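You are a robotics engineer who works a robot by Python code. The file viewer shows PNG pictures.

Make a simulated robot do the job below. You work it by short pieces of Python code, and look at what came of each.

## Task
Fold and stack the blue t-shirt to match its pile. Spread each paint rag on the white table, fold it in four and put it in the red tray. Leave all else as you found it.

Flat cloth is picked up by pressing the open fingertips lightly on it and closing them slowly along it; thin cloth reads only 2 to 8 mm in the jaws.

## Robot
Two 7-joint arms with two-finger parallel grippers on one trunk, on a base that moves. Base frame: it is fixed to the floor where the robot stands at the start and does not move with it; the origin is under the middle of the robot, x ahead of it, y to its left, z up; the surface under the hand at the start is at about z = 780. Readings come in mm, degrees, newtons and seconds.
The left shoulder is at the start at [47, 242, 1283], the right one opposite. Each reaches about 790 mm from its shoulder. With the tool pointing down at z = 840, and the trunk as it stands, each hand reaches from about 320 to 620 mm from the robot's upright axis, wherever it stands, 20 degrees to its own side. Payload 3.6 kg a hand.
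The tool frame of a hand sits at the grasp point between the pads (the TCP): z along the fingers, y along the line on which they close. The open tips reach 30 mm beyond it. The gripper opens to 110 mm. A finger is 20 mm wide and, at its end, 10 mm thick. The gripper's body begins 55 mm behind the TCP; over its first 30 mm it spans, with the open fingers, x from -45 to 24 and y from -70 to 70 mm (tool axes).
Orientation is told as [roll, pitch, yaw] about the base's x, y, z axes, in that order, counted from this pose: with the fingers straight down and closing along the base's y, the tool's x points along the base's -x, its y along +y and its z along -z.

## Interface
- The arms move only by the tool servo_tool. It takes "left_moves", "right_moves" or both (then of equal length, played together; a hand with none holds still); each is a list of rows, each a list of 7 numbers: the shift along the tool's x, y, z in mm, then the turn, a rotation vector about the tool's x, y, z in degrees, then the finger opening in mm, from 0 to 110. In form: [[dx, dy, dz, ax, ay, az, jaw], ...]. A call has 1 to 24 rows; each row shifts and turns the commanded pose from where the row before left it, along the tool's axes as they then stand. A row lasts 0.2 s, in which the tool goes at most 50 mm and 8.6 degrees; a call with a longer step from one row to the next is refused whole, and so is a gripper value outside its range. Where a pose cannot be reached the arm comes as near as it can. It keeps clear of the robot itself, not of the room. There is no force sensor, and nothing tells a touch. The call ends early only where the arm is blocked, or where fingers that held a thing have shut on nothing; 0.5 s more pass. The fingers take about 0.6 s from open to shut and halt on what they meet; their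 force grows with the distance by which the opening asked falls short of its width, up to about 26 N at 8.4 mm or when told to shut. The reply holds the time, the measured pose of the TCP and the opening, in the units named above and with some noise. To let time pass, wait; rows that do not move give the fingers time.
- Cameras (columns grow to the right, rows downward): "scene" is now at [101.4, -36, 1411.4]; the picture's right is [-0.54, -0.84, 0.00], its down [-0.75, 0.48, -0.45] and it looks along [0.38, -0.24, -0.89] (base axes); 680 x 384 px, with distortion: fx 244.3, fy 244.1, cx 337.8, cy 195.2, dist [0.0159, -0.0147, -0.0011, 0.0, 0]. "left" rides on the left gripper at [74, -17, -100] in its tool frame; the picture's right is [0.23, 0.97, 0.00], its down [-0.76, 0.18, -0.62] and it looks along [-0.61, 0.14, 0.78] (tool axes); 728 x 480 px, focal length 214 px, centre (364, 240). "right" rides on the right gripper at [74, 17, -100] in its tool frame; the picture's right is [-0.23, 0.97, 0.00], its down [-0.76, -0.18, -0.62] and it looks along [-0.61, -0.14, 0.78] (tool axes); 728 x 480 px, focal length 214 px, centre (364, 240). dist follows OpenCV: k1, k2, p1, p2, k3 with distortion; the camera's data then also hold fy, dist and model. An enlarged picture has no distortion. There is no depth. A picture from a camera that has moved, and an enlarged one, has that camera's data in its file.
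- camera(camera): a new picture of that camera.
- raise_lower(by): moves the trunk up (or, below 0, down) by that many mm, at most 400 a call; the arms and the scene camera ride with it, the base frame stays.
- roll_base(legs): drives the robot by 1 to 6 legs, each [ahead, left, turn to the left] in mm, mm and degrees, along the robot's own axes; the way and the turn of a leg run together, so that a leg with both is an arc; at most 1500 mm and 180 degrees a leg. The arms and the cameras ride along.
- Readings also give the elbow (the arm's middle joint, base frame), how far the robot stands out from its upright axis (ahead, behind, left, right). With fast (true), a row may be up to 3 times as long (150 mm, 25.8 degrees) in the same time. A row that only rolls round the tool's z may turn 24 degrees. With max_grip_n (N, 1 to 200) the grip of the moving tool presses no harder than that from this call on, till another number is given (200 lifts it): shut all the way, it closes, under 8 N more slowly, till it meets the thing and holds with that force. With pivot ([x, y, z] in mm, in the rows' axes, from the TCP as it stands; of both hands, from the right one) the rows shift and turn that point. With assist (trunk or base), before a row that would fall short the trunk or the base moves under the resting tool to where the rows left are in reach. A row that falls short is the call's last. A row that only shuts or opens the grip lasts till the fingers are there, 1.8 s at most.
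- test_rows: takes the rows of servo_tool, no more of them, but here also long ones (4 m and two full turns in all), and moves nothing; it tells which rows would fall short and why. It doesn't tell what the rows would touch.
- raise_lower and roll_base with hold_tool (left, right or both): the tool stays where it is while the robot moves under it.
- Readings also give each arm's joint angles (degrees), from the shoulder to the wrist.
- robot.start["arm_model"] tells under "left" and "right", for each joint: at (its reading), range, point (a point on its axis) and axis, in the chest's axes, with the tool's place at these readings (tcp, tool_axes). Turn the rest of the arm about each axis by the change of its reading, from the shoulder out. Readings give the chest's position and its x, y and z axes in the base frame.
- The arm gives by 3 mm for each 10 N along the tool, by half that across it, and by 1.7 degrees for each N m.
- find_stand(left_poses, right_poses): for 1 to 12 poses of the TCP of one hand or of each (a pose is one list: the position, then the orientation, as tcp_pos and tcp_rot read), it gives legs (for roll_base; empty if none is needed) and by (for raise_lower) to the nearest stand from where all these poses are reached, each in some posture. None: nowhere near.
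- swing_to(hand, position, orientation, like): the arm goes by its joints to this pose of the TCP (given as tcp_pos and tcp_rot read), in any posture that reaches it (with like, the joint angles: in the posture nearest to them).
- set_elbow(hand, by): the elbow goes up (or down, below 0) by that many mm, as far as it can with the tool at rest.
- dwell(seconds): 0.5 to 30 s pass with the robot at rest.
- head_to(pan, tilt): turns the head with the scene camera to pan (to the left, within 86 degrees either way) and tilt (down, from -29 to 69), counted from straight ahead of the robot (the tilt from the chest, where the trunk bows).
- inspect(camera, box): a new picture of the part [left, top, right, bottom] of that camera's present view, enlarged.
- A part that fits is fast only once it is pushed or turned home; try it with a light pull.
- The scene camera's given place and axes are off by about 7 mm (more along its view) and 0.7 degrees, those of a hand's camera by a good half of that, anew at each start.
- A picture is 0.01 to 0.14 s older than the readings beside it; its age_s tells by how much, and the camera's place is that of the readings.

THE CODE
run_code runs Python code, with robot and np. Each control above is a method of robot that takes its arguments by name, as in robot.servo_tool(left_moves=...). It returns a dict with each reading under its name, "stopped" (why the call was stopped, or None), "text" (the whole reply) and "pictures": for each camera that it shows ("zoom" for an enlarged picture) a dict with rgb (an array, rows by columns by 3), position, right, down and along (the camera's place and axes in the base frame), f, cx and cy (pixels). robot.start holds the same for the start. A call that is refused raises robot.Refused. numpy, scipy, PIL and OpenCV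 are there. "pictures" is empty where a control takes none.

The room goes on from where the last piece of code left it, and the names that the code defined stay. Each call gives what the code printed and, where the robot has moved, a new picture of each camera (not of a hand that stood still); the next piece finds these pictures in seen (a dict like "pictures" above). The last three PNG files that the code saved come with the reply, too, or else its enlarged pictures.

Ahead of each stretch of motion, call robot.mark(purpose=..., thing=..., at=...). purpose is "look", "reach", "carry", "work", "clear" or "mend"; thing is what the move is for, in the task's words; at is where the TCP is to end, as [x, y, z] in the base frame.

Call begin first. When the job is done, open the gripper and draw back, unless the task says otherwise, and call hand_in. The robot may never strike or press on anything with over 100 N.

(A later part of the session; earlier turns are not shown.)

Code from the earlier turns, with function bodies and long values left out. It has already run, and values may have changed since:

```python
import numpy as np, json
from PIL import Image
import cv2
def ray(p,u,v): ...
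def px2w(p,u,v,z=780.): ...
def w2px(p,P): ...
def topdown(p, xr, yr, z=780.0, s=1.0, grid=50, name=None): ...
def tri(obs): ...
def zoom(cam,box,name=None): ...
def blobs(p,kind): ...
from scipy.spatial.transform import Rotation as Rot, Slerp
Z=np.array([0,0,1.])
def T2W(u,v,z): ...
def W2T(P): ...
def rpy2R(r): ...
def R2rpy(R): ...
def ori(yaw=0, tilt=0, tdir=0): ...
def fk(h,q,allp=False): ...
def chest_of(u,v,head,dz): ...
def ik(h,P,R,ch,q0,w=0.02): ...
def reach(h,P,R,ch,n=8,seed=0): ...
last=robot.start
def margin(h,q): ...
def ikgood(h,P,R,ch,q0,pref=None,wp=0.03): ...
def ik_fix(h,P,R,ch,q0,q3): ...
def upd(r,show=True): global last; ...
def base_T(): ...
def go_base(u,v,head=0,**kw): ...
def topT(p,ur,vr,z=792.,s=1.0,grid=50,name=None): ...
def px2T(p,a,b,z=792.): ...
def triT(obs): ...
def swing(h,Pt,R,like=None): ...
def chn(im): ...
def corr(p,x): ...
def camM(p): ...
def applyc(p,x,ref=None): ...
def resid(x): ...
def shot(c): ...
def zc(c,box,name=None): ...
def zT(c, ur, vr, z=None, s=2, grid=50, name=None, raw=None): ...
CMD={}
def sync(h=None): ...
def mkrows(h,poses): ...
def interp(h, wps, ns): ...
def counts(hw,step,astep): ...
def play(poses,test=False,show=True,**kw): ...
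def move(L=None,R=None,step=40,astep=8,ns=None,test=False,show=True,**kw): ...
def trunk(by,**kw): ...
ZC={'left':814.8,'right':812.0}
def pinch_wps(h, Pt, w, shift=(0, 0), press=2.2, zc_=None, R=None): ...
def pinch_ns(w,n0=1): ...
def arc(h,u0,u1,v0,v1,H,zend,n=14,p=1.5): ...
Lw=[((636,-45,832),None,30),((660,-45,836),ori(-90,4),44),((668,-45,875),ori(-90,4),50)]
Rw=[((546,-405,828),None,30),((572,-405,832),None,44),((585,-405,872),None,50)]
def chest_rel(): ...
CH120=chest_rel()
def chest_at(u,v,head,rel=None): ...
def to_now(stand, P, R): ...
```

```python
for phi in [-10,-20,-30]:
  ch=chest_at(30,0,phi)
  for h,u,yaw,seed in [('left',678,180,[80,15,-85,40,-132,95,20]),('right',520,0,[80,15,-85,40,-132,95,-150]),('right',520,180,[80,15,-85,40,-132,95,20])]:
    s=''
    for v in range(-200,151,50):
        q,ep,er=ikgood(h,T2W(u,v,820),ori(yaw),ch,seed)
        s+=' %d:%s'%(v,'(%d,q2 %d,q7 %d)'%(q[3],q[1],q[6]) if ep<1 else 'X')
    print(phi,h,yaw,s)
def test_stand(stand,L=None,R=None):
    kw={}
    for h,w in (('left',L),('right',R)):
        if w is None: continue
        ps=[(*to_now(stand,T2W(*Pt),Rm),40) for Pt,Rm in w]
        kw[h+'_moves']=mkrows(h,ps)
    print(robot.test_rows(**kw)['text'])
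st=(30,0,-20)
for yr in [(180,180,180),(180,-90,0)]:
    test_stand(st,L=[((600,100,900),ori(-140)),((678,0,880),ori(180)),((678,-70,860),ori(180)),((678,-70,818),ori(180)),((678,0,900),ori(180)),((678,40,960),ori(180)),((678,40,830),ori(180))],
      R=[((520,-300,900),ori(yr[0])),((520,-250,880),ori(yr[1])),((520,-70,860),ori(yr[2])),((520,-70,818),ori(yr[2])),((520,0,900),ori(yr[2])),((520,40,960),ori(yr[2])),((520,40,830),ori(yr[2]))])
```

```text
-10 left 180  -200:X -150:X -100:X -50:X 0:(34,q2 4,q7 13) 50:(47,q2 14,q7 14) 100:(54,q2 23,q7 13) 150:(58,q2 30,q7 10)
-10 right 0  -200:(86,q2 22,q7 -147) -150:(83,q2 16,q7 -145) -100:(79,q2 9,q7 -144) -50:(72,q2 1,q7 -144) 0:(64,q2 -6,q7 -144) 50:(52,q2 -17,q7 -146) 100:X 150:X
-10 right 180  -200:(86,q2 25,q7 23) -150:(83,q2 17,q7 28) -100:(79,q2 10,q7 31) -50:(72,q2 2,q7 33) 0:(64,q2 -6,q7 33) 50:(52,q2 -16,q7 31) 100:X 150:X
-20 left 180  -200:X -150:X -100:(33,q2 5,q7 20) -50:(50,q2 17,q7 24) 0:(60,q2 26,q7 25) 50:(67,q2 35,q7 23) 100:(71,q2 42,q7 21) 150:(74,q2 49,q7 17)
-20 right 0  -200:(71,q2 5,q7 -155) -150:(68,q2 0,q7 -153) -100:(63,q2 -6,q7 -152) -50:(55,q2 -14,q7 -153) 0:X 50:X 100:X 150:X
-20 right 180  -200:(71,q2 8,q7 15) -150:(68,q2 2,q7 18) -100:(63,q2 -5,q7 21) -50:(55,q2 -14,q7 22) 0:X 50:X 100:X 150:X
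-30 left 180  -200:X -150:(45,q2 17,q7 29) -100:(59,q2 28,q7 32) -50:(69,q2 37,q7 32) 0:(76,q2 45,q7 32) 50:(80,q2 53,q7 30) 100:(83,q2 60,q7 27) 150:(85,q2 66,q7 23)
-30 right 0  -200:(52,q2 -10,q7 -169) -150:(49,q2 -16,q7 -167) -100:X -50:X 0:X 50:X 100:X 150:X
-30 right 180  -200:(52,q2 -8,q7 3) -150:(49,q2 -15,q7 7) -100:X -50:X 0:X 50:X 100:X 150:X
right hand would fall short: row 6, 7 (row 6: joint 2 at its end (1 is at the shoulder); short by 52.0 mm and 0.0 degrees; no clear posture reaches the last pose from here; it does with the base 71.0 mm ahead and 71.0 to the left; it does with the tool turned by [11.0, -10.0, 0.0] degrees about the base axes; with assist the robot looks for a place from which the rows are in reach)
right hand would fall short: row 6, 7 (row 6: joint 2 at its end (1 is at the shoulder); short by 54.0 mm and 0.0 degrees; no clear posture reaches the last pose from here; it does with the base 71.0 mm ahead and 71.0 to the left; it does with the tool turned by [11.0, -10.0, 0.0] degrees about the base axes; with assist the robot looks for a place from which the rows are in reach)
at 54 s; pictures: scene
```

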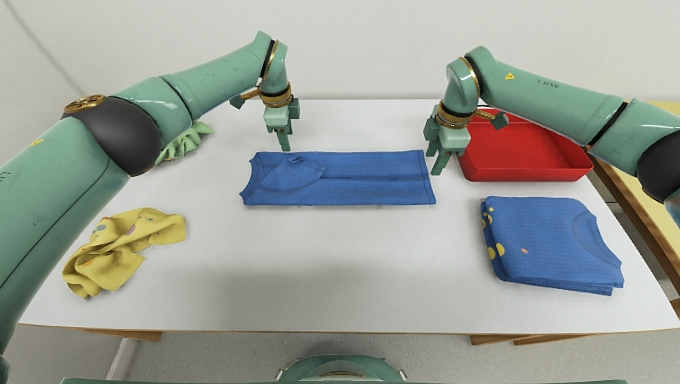

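```python
q=zc('scene',[410,35,540,185]); im=q['rgb'].copy()
P=np.array(last['right_tcp_pos']); Rm=rpy2R(last['right_tcp_rot'])
for t in [(74,17,-100),(100,17,-100),(100,17,-130),(120,17,-130),(-45,0,-70),(-45,0,-130),(45,0,-130),(0,0,30),(0,70,-55),(0,-70,-55)]:
    a,b=w2px(q,P+Rm@np.array(t,float)); cv2.circle(im,(int(a),int(b)),3,(255,255,0),-1); cv2.putText(im,str(t),(int(a)+4,int(b)),0,0.35,(255,255,0),1)
Image.fromarray(im).resize((1360,768)).save('a.png')
# does test_rows see hand-to-hand collisions?
test_stand((30,0,-15),L=[((600,100,900),ori(-140)),((678,0,880),ori(180)),((678,-45,818),ori(180)),((660,-45,818),ori(180)),((640,-45,818),ori(180)),((620,-45,818),ori(180)),((600,-45,818),ori(180))],
      R=[((520,-300,900),ori(180)),((520,-250,880),ori(180)),((520,-45,818),ori(180)),((520,-45,818),ori(180)),((520,-45,818),ori(180)),((520,-45,818),ori(180)),((520,-45,818),ori(180))])
```

```text
left hand would fall short: row 7 (row 7: the arm would meet the other arm; short by 22.0 mm and 0.0 degrees; another posture of the arm reaches the last pose; with assist the robot looks for a place from which the rows are in reach)
at 54 s; pictures: scene, a.png
```

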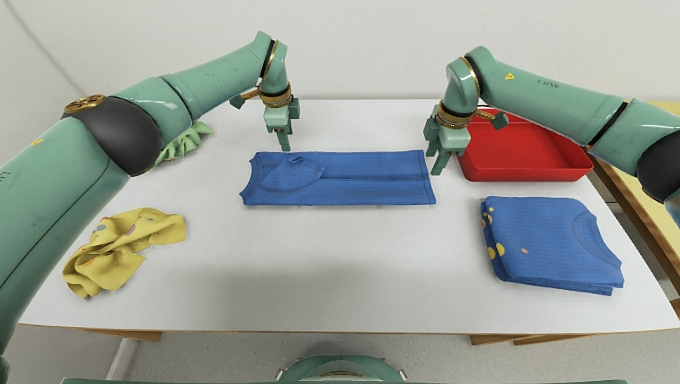

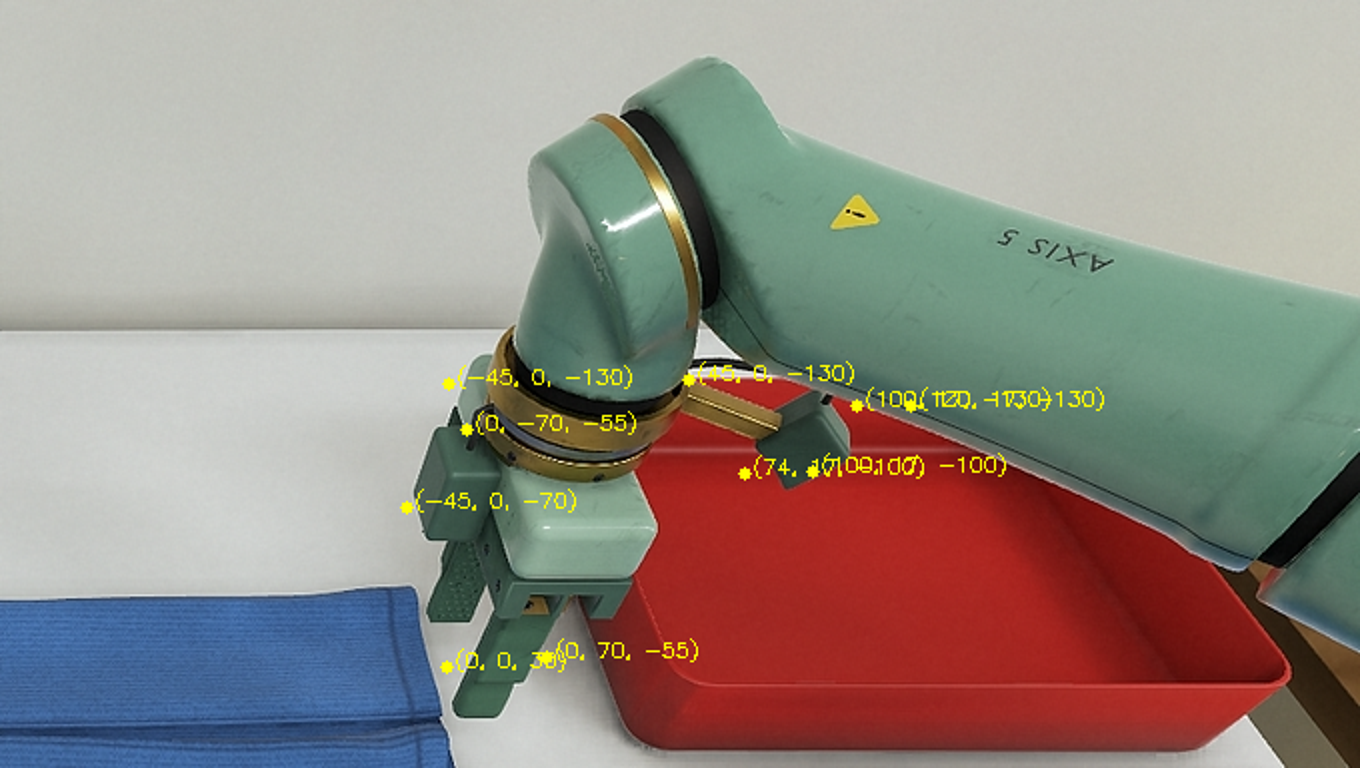

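```python
st=(25,-345,-15)
def wp_now(stand,Pt,Rm,j=None):
    P,R=to_now(stand,T2W(*Pt),Rm); return (tuple(W2T(P)),R,j)
tl=wp_now(st,(679,-385,885),ori(180),46); tr=wp_now(st,(520,-385,885),ori(0),46)
print(tl[0],tr[0],R2rpy(tl[1]),R2rpy(tr[1]))
def spline_poses(h,pts,yaws,n,jaw):
    # smooth path through table points with a table-frame yaw schedule (tool upright)
    from scipy.interpolate import PchipInterpolator
    P0=W2T(CMD[h][0]); pts=np.array([P0]+list(pts),float)
    t=np.linspace(0,1,len(pts)); f=PchipInterpolator(t,pts)
    out=[]; j0=CMD[h][2]
    for i in range(1,n+1):
        s=i/n; out.append((T2W(*f(s)),ori(yaws[0]+(yaws[1]-yaws[0])*s),j0+(jaw-j0)*s))
    return out
n=36
pl=spline_poses('left',[(665,-45,900),(660,-50,895),tl[0]],(-90,-165),n,46)
pl=[(P,R if i>3 else Rot.from_rotvec(Rot.from_matrix(CMD['left'][1]@ori(-90).T).as_rotvec()*(3-i)/4).as_matrix()@R,j) for i,(P,R,j) in enumerate(pl)]
pr=spline_poses('right',[(545,-350,900),(505,-250,897),tr[0]],(90,375),n,46)
play({'left':pl,'right':pr},test=True)
```

```text
(np.float64(651.9779451854448), np.float64(-51.41212833782538), np.float64(885.0)) (np.float64(498.467796875648), np.float64(-92.83234521200644), np.float64(885.0)) [  0.    0.  178.6] [ 0.   0.  -1.4]
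every row is in reach
at 54 s; pictures: scene
```

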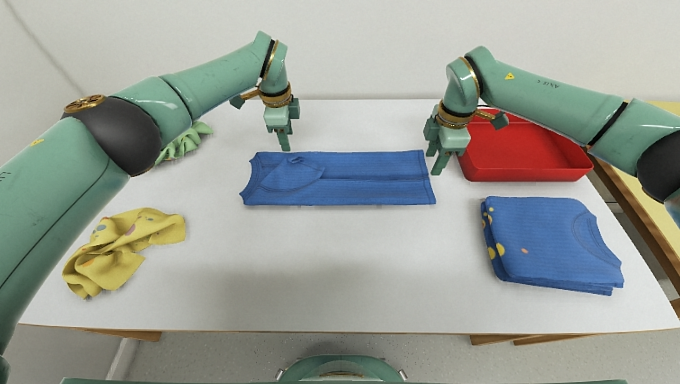

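```python
robot.mark(purpose='reach',thing='blue t-shirt',at=T2W(600,-387,815).tolist())
r=play({'left':pl,'right':pr})
if not r['stopped']:
    go_base(*st); sync()
    q=zT('scene',(440,740),(-470,120),s=2,name='a.png')
```

```text
t=61.7 stop=None
 left T[651.8 -51.2 884.2] rot[-0.3, 0.2, 178.6] w=46.7 q=[92, 11, -92, 46, -123, 98, 20]
 right T[498.9 -92.6 882.7] rot[-0.5, 0.3, -1.2] w=47.5 q=[102, -10, -111, 66, -104, 85, -146]
 lag {'left': [-0.2, 0.2, -0.8], 'right': [0.4, 0.2, -2.3]}
t=63.6 stop=None
 left T[ 678.8 -376.2  884.4] rot[-0.3, 0.2, 164.0] w=46.7 q=[92, 11, -92, 46, -123, 98, 20]
 right T[ 520.6 -377.7  882.4] rot[-0.2, 0.1, -15.9] w=47.5 q=[102, -9, -111, 67, -104, 85, -146]
base [  25.  -349.2  -14.5] [730.0, 290.0, 340.0, 300.0]
at 64 s; pictures: scene, right, left, a.png
```

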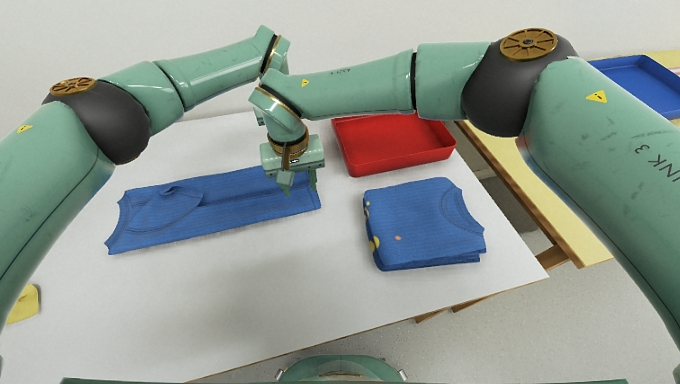

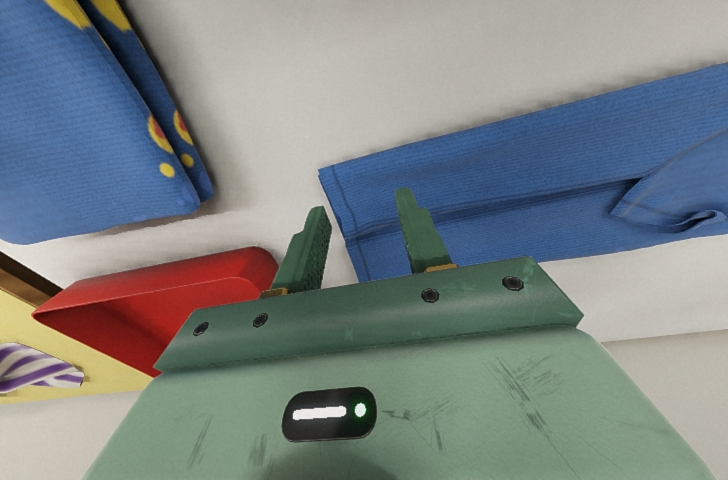

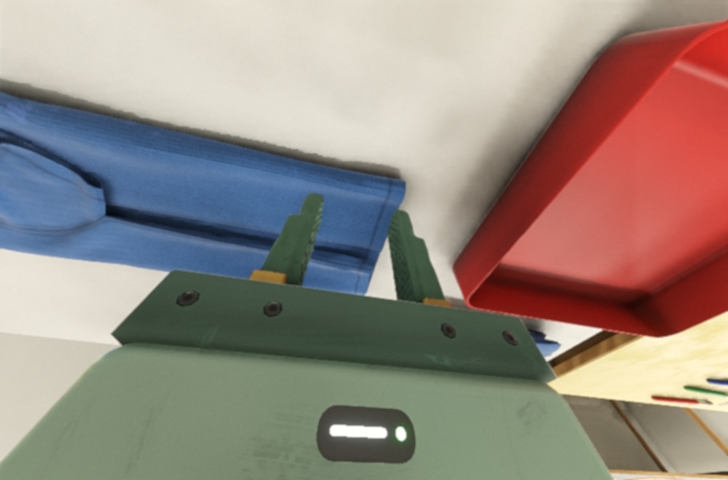

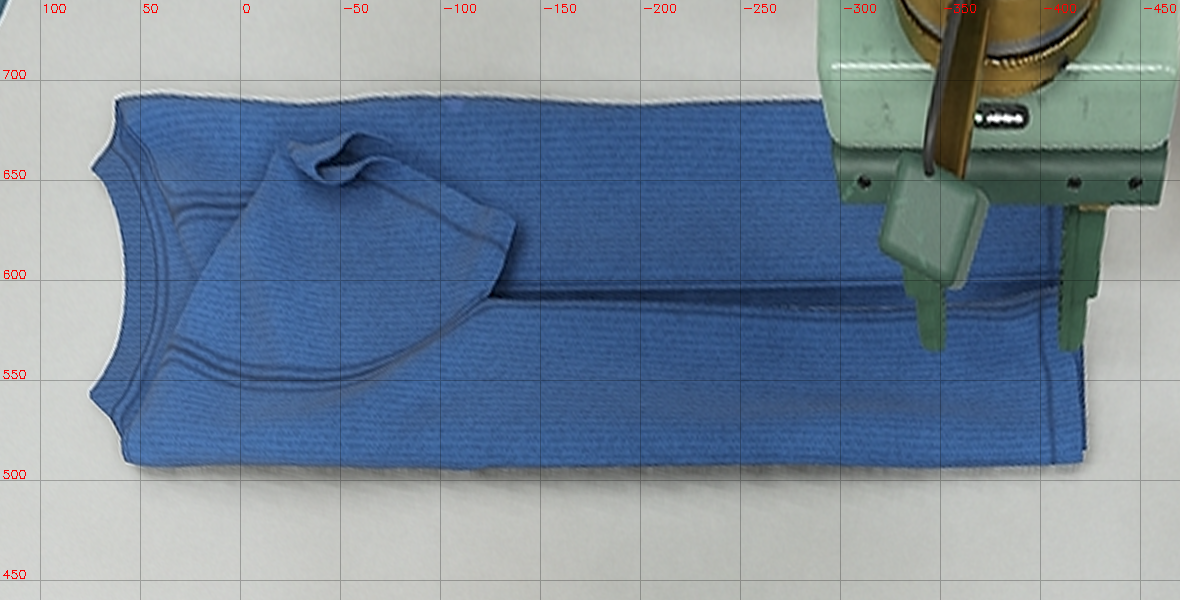

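```python
GOFF={'right':np.array([1.7,3.7,0]),'left':np.array([2.1,0.4,0])}
def gfix(p,h):
    q=dict(p); q['position']=np.array(p['position'])+rpy2R(last[h+'_tcp_rot'])@GOFF[h]; return q
def handmap(h,uc,vc,z=None,half=70,s=4,marks=None):
    z=ZC[h]-30 if z is None else z
    ur=(uc-half,uc+half); vr=(vc-half,vc+half)
    q=gfix(zT(h,ur,vr,z=z,s=1,grid=0),h); im=topT(q,ur,vr,z,s,10)
    for (u,v) in (marks or []): cv2.circle(im,(int((vr[1]-v)*s),int((ur[1]-u)*s)),3,(255,255,0),-1)
    return im
def save(name,*ims):
    H=max(i.shape[0] for i in ims)
    Image.fromarray(np.hstack([np.pad(i,((0,H-i.shape[0]),(0,6),(0,0))) for i in ims])).save(name)
save('a.png',handmap('left',670,-390,z=789),handmap('right',530,-390,z=787))
```

```text
at 64 s; pictures: a.png
```

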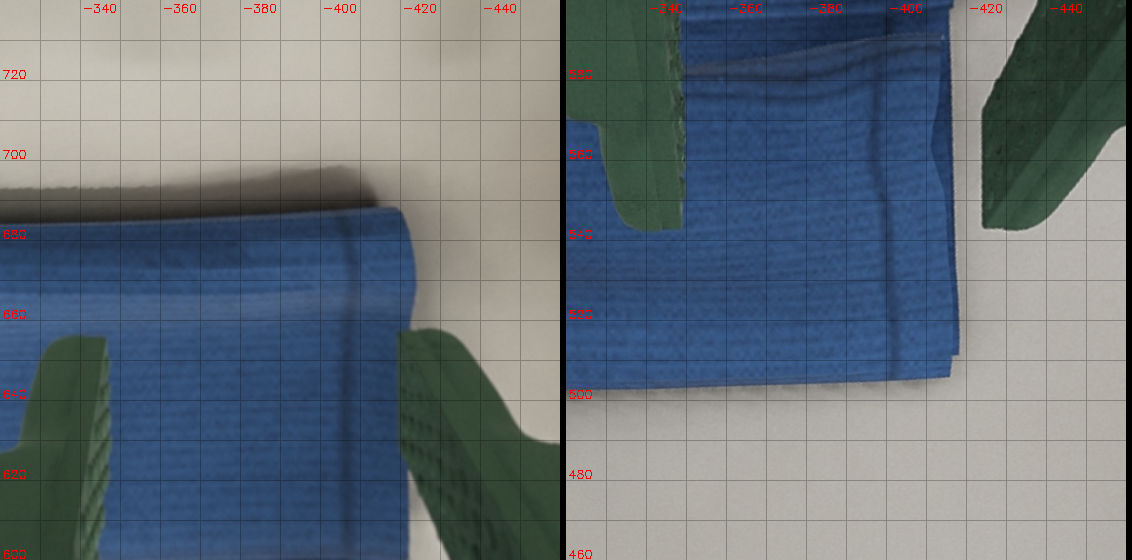

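```python
def lagz(h): return last[h+'_tcp_pos'][2]-CMD[h][0][2]+0.4
def touch(T,press=2.2,maxit=4,n0=None):
    # T: hand -> (u,v,z_expected_contact,R,jaw); ends pressing by about 'press' mm
    hw={h:[((u,v,z+14),R,j),((u,v,z-press),None,j)] for h,(u,v,z,R,j) in T.items()}
    ns=counts(hw,[28,6],8)
    if n0: ns[0]=n0
    play({h:interp(h,w,ns) for h,w in hw.items()},show=False)
    for it in range(maxit):
        lg={h:lagz(h) for h in T}; print('z',{h:round(last[h+'_tcp_pos'][2],1) for h in T},'lag',{h:round(l,1) for h,l in lg.items()})
        need=[h for h in T if lg[h]<1.0]
        if not need: break
        play({h:[(CMD[h][0]-Z*(2.5 if lg[h]<0.5 else 1.5),CMD[h][1],CMD[h][2])] for h in need},show=False)
    return {h:last[h+'_tcp_pos'][2] for h in T}
def close(hs,press=2.2,rate=4.0,shift=None,show=True):
    poses={}; n=max(3,int(np.ceil((max(CMD[h][2] for h in hs)-13)/rate)))
    for h in hs:
        P,R,j=CMD[h]; P0=P.copy(); P0[2]=last[h+'_tcp_pos'][2]+0.4-press
        s=np.zeros(3) if not shift or h not in shift else T2W(*shift[h])
        out=[]
        for i in range(1,n+1):
            jj=j+(13-j)*i/n; out.append((P0+s*(j-jj)/(j-5)+Z*(0.15*(-1)**i),R,jj))
        out+= [(P0+s+Z*0.2,R,0),(P0+s-Z*0.1,R,0),(P0+s+Z*0.2,R,0),(P0+s+Z*0.5,R,0)]
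        poses[h]=out
    return play(poses,show=show)
robot.mark(purpose='reach',thing='blue t-shirt',at=T2W(674,-390,815).tolist())
touch({'left':(674,-390,817.5,ori(180),46),'right':(519,-386,814.7,ori(0),46)})
close(['left','right'])
a=zc('right',[280,140,440,260],'a.png'); b=zc('left',[280,140,440,260],'b.png')
```

```text
z {'left': 817.7, 'right': 813.9} lag {'left': np.float64(2.8), 'right': np.float64(1.8)}
t=79.3 stop=None
 left T[ 673.8 -390.5  818.9] rot[0.2, 0.2, 163.6] w=7.4 q=[85, 4, -92, 34, -123, 91, 19]
 right T[ 519.1 -386.1  813.6] rot[0.2, -0.2, -16.5] w=6.3 q=[94, -10, -114, 63, -107, 78, -144]
 lag {'left': [-0.2, -0.5, 2.5], 'right': [0.1, -0.1, 1.0]}
at 79 s; pictures: scene, right, left, a.png, b.png
```

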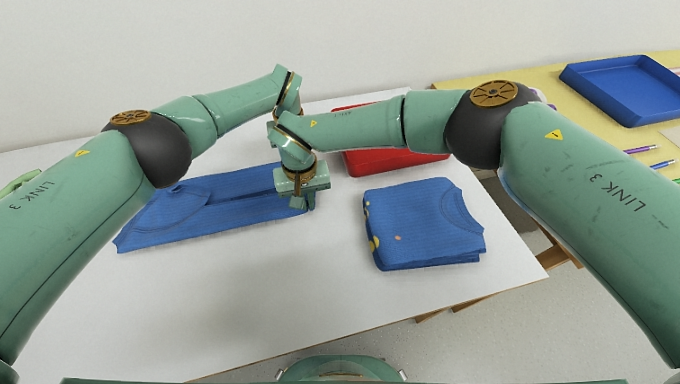

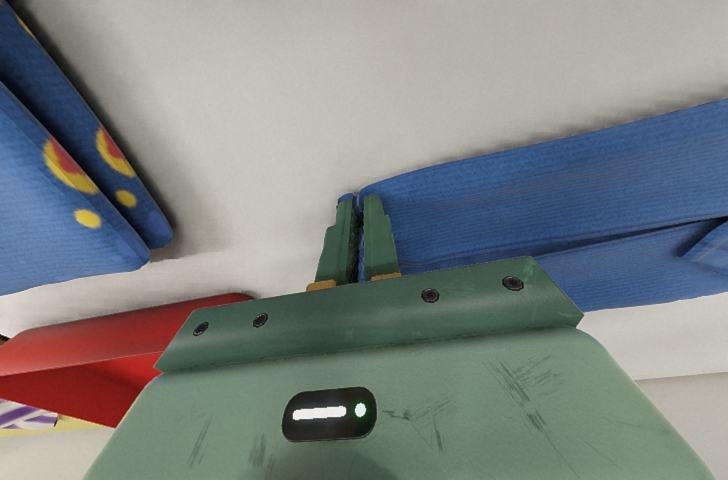

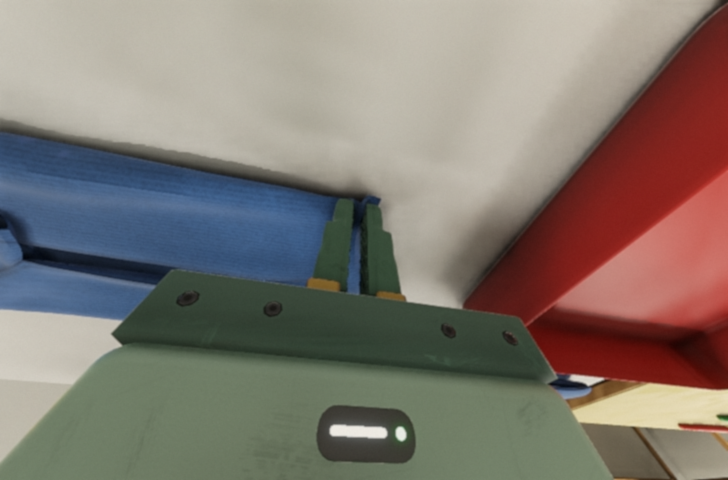

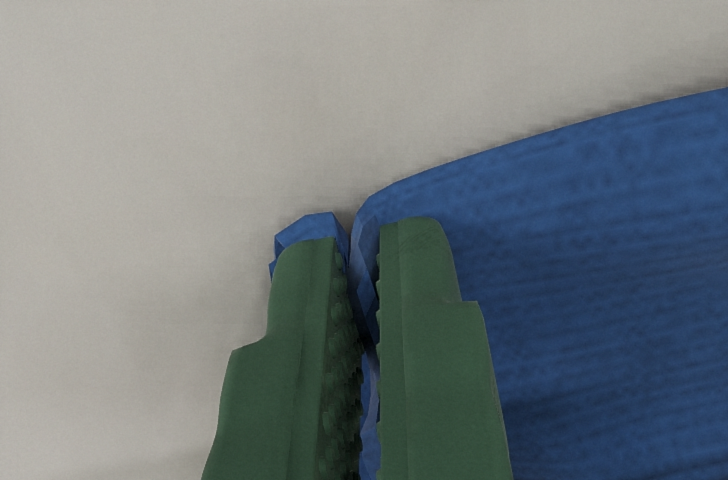

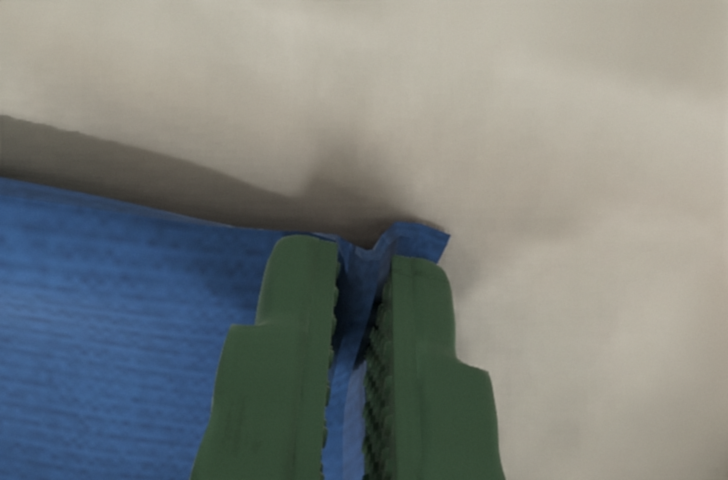

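```python
robot.mark(purpose='work',thing='blue t-shirt',at=T2W(597,-400,930).tolist())
move(L=[((674,-400,932),None,0),((674,-420,932),None,0)]+[((674,-420+i*15,932-i*12),None,0) for i in range(1,9)],R=[((519,-396,928),None,0),((519,-416,928),None,0)]+[((519,-416+i*15,928-i*12),None,0) for i in range(1,9)],ns=[1]*10,test=True)
move(L=[((674,-391,835),None,0),((674,-400,915),None,0),((674,-402,930),None,0)],R=[((519,-387,831),None,0),((519,-396,911),None,0),((519,-398,926),None,0)],ns=[1,3,1])
q=zT('scene',(440,740),(-470,120),s=2,name='a.png')
```

```text
right hand would fall short: row 10 (row 10: joint 2 at its end (1 is at the shoulder); short by 5.0 mm and 0.0 degrees; the last pose is in reach with the trunk moved by -250.0 mm; with assist the robot looks for a place from which the rows are in reach)
t=80.8 stop=None
 left T[ 673.6 -402.2  930.3] rot[0.1, 0.2, 163.6] w=7.2 q=[97, 8, -94, 45, -121, 103, 20]
 right T[ 519.3 -397.9  925.7] rot[0.0, 0.0, -16.7] w=6.3 q=[107, -5, -110, 73, -102, 87, -145]
 lag {'left': [-0.4, -0.2, 0.3], 'right': [0.3, 0.1, -0.3]}
at 81 s; pictures: scene, right, left, a.png
```

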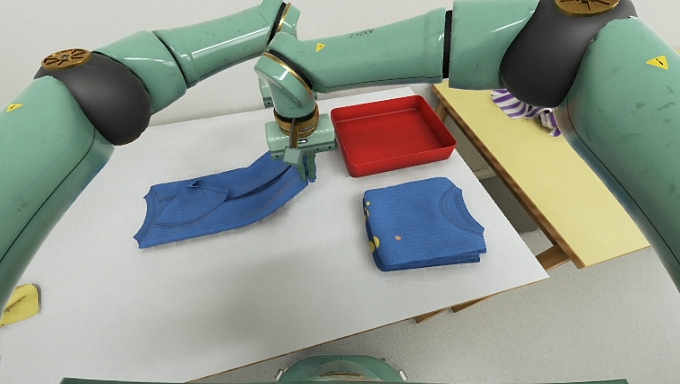

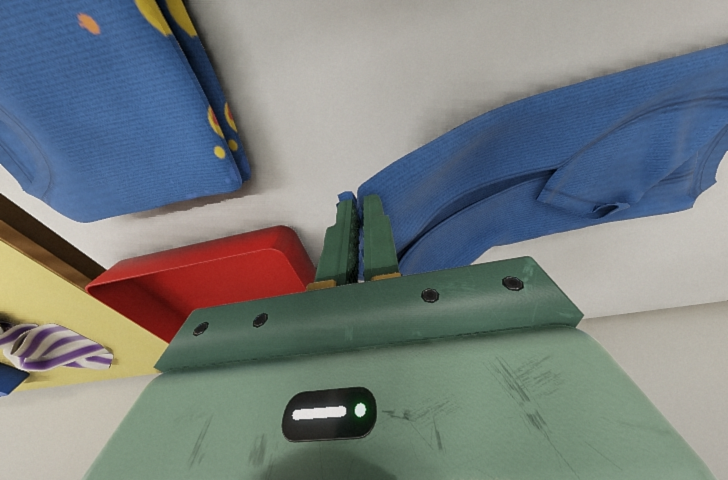

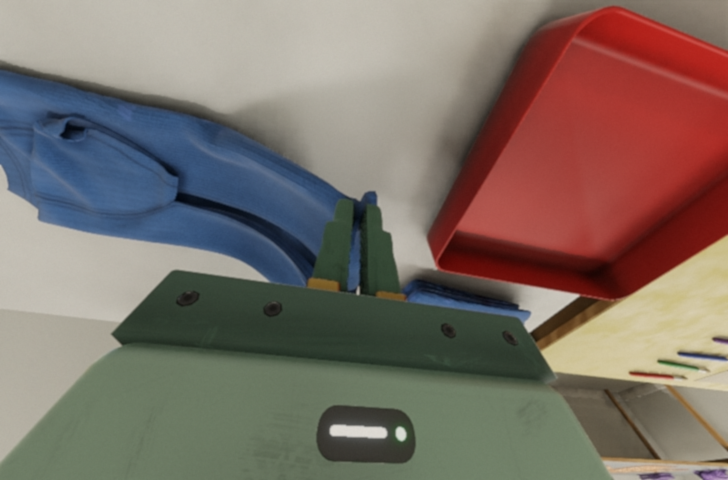

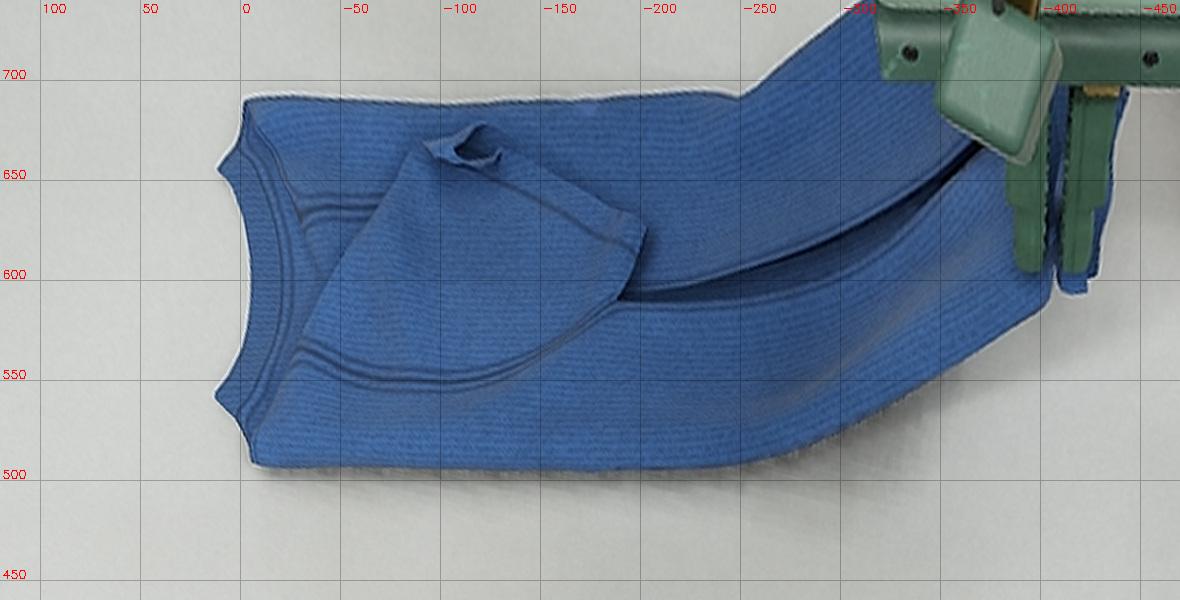

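```python
robot.mark(purpose='work',thing='blue t-shirt',at=T2W(597,-143,930).tolist())
go_base(25,-95,-14.5); sync()
q=zT('scene',(440,740),(-370,120),s=2,name='a.png')
```

```text
t=83.5 stop=None
 left T[ 675.6 -151.6  930.3] rot[0.1, 0.2, 163.7] w=7.2 q=[97, 8, -94, 45, -121, 103, 20]
 right T[ 521.  -147.9  925.8] rot[0.0, 0.0, -16.5] w=6.3 q=[107, -5, -110, 73, -102, 87, -145]
base [ 26.1 -97.1 -14.6] [730.0, 300.0, 320.0, 300.0]
at 83 s; pictures: scene, right, left, a.png
```

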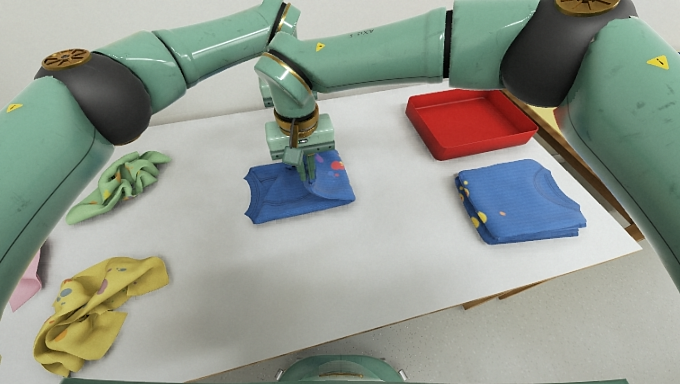

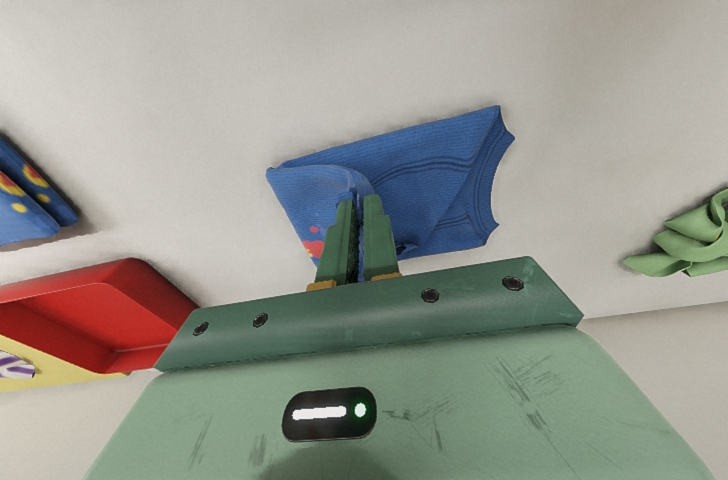

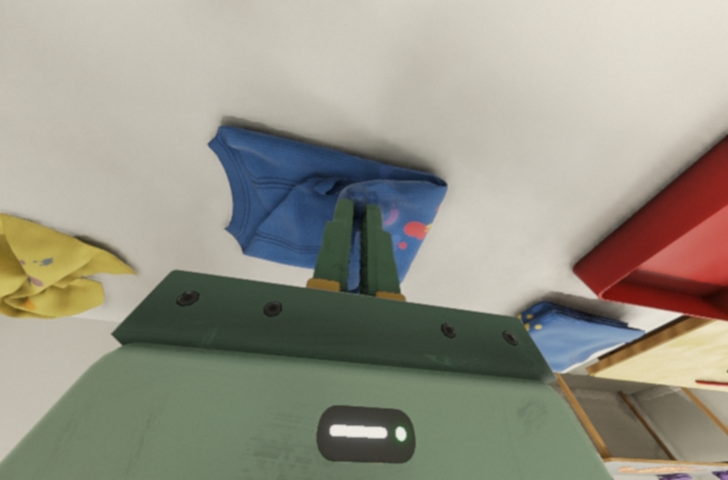

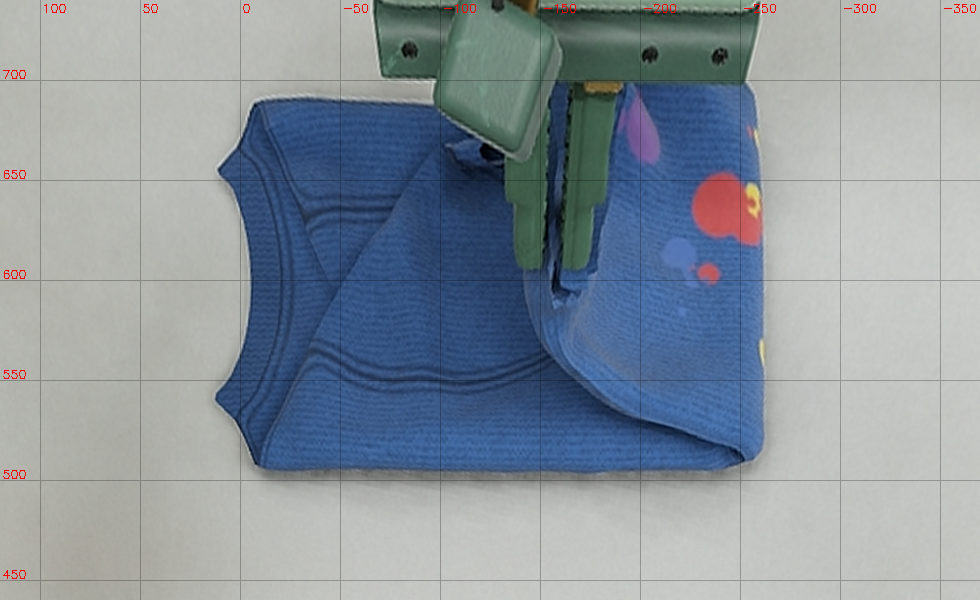

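```python
robot.mark(purpose='work',thing='blue t-shirt',at=T2W(597,-58,836).tolist())
Lw=[((675,-125,915),None,0),((674,-78,865),None,0),((674,-62,840),None,0)]
Rw=[((520,-121,911),None,0),((519,-74,861),None,0),((519,-58,836),None,0)]
move(L=Lw,R=Rw,ns=[2,3,2],test=True)
move(L=Lw,R=Rw,ns=[2,3,2])
q=zT('scene',(440,740),(-370,120),z=795,s=2,name='a.png')
move(L=[((674,-52,842),None,30),((674,-25,848),ori(180,8,90),44)],R=[((519,-48,838),ori(0,3,90),30),((519,-22,844),ori(0,12,90),44)],ns=[3,2],test=True)
```

```text
every row is in reach
t=85.3 stop=None
 left T[673.7 -62.5 840.4] rot[0.2, 0.2, 163.8] w=7.2 q=[88, 23, -93, 58, -123, 92, 24]
 right T[518.8 -58.2 835.9] rot[0.1, -0.1, -16.4] w=6.3 q=[94, -24, -114, 49, -104, 83, -146]
 lag {'left': [-0.3, -0.5, 0.4], 'right': [-0.2, -0.2, -0.1]}
every row is in reach
at 87 s; pictures: scene, right, left, a.png
```

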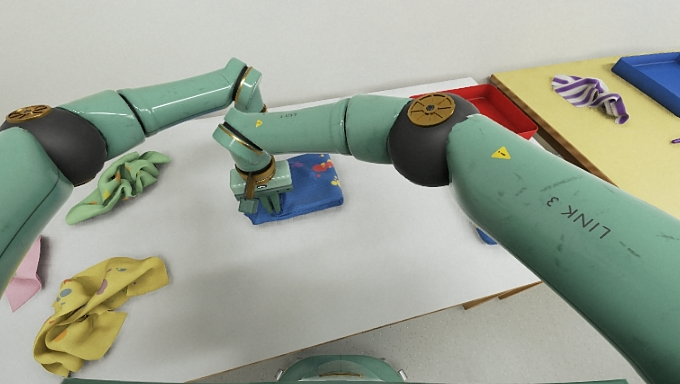

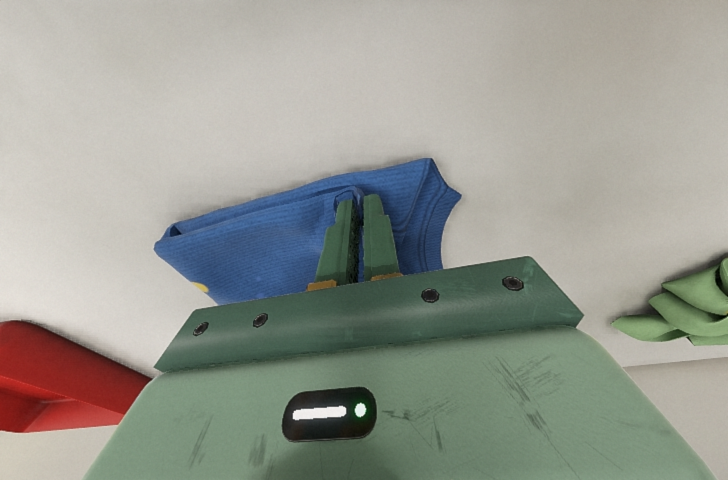

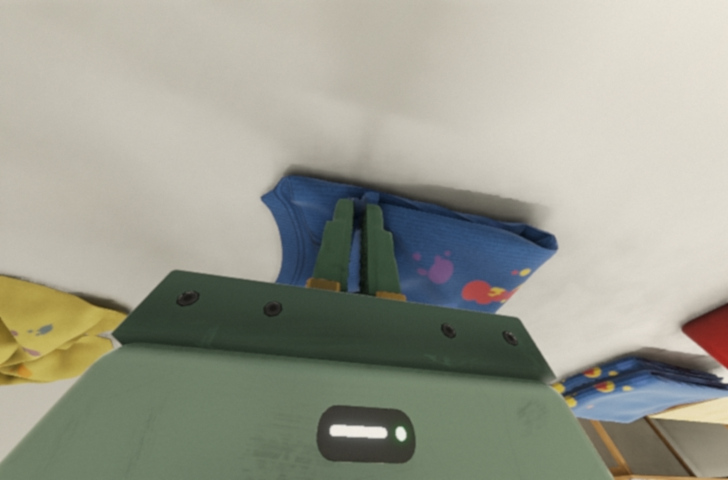

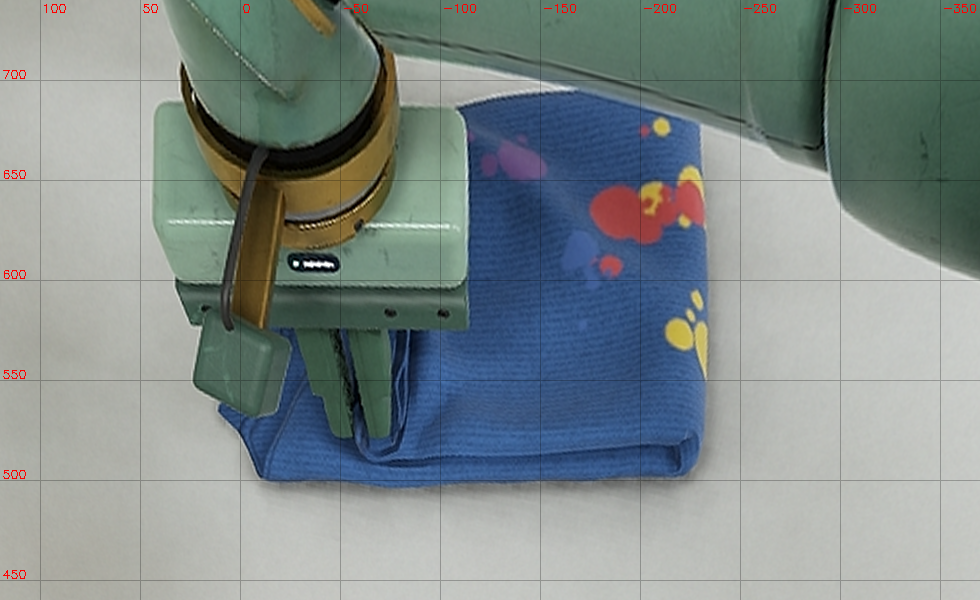

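```python
robot.mark(purpose='clear',thing='blue t-shirt',at=T2W(597,-60,885).tolist())
move(L=[((674,-52,841),None,30),((674,-24,845),ori(180,8,90),44),((674,-22,872),ori(180,8,90),54),((674,-75,895),ori(180),64)],
     R=[((519,-48,837),ori(0,3,90),30),((519,-21,841),ori(0,12,90),44),((519,-22,868),ori(0,12,90),54),((519,-75,891),ori(0),64)],ns=[3,2,1,2])
q=zT('scene',(440,740),(-370,120),z=795,s=2,name='a.png'); a=zc('right',[150,110,480,300],'b.png'); b=zc('left',[250,110,580,300],'c.png')
```

```text
t=90.0 stop=None
 left T[673.5 -75.7 895.6] rot[0.1, -0.1, 163.7] w=64.2 q=[94, 22, -94, 60, -122, 98, 23]
 right T[519.4 -76.3 891. ] rot[0.2, 0.1, -16.7] w=64.0 q=[102, -18, -111, 59, -101, 86, -145]
 lag {'left': [-0.5, -0.7, 0.6], 'right': [0.4, -1.3, 0.0]}
at 90 s; pictures: scene, right, left, a.png, b.png, c.png
```

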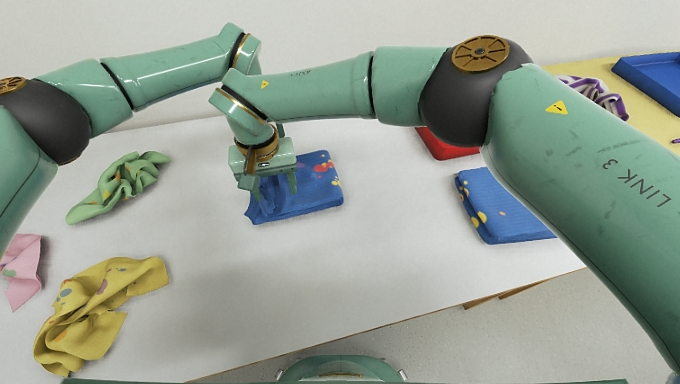

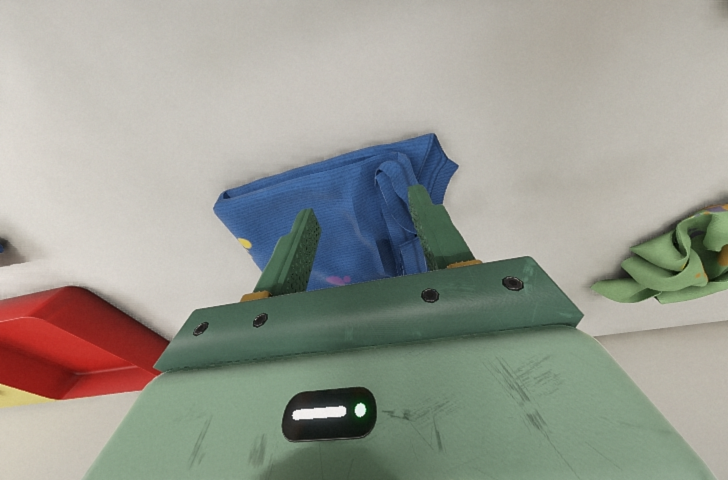

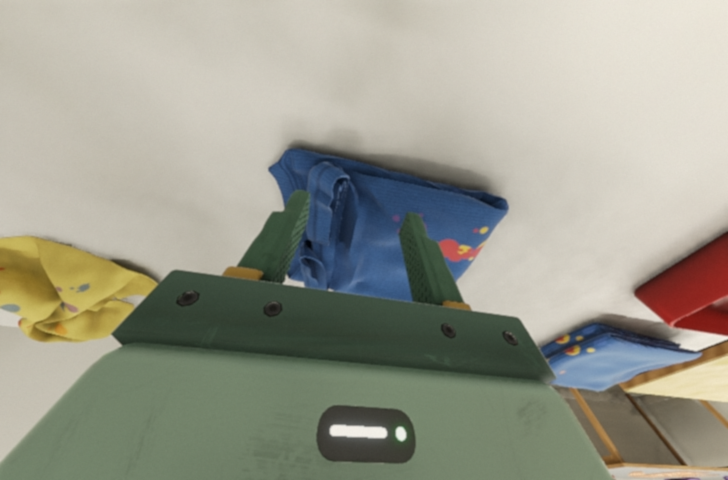

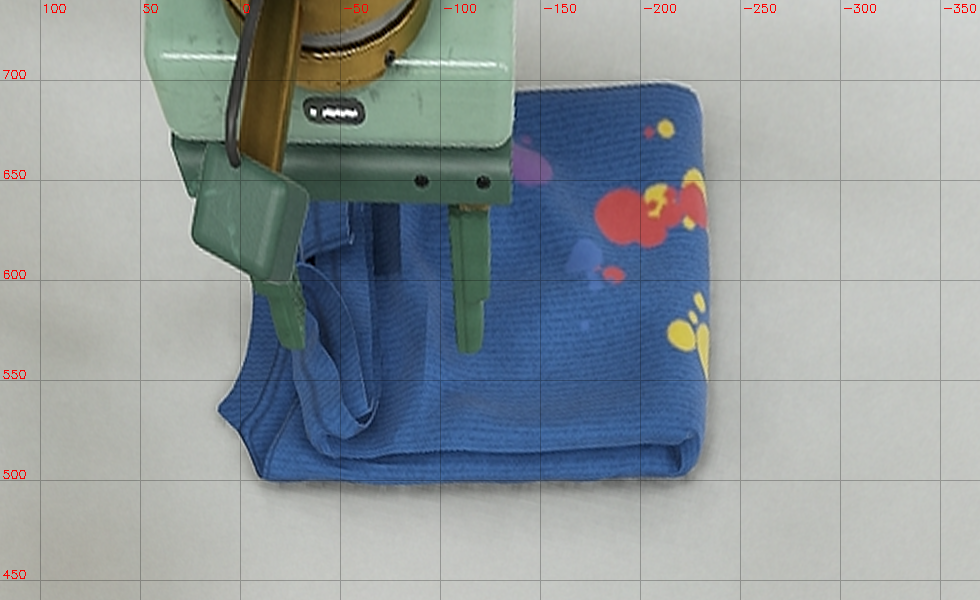

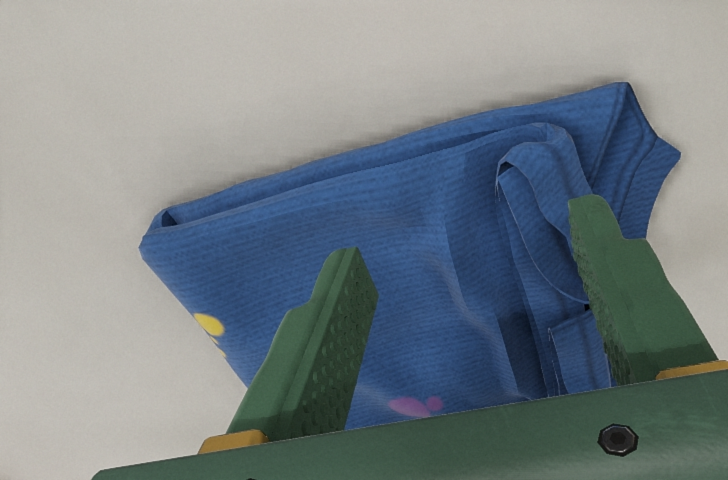

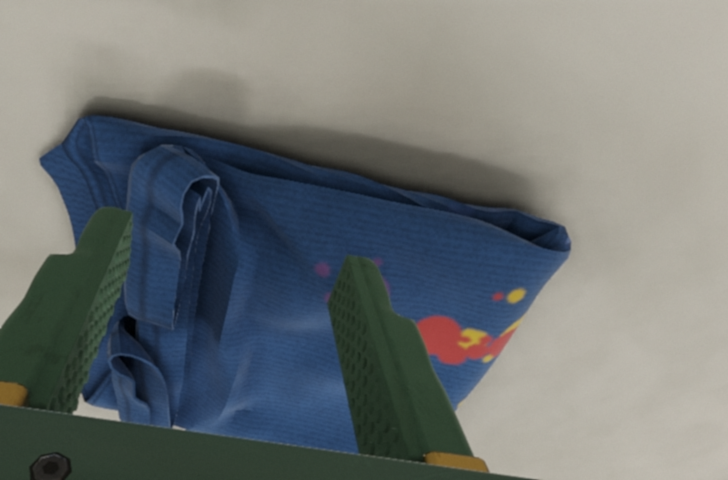

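```python
robot.mark(purpose='work',thing='blue t-shirt',at=T2W(597,-84,822).tolist())
move(L=[((665,-86,826),None,0),((665,-48,822),None,76)],R=[((530,-86,822),None,0),((530,-48,819),None,76)],test=True)
move(L=[((666,-88,868),None,0)],R=[((529,-88,864),None,0)],ns=[4],show=False)
touch({'left':(665,-87,824,ori(180),0),'right':(530,-87,821,ori(0),0)},press=1.5)
a=zc('right',[230,130,500,300],'b.png'); b=zc('left',[230,130,500,300],'c.png')
```

```text
right hand would fall short: row 3 (row 3: joint 2 at its end (1 is at the shoulder); short by 15.0 mm and 0.0 degrees; the last pose is in reach with the trunk moved by -100.0 mm; with assist the robot looks for a place from which the rows are in reach)
z {'left': 823.5, 'right': 820.2} lag {'left': np.float64(1.4), 'right': np.float64(1.1)}
at 93 s; pictures: scene, right, left, b.png, c.png
```

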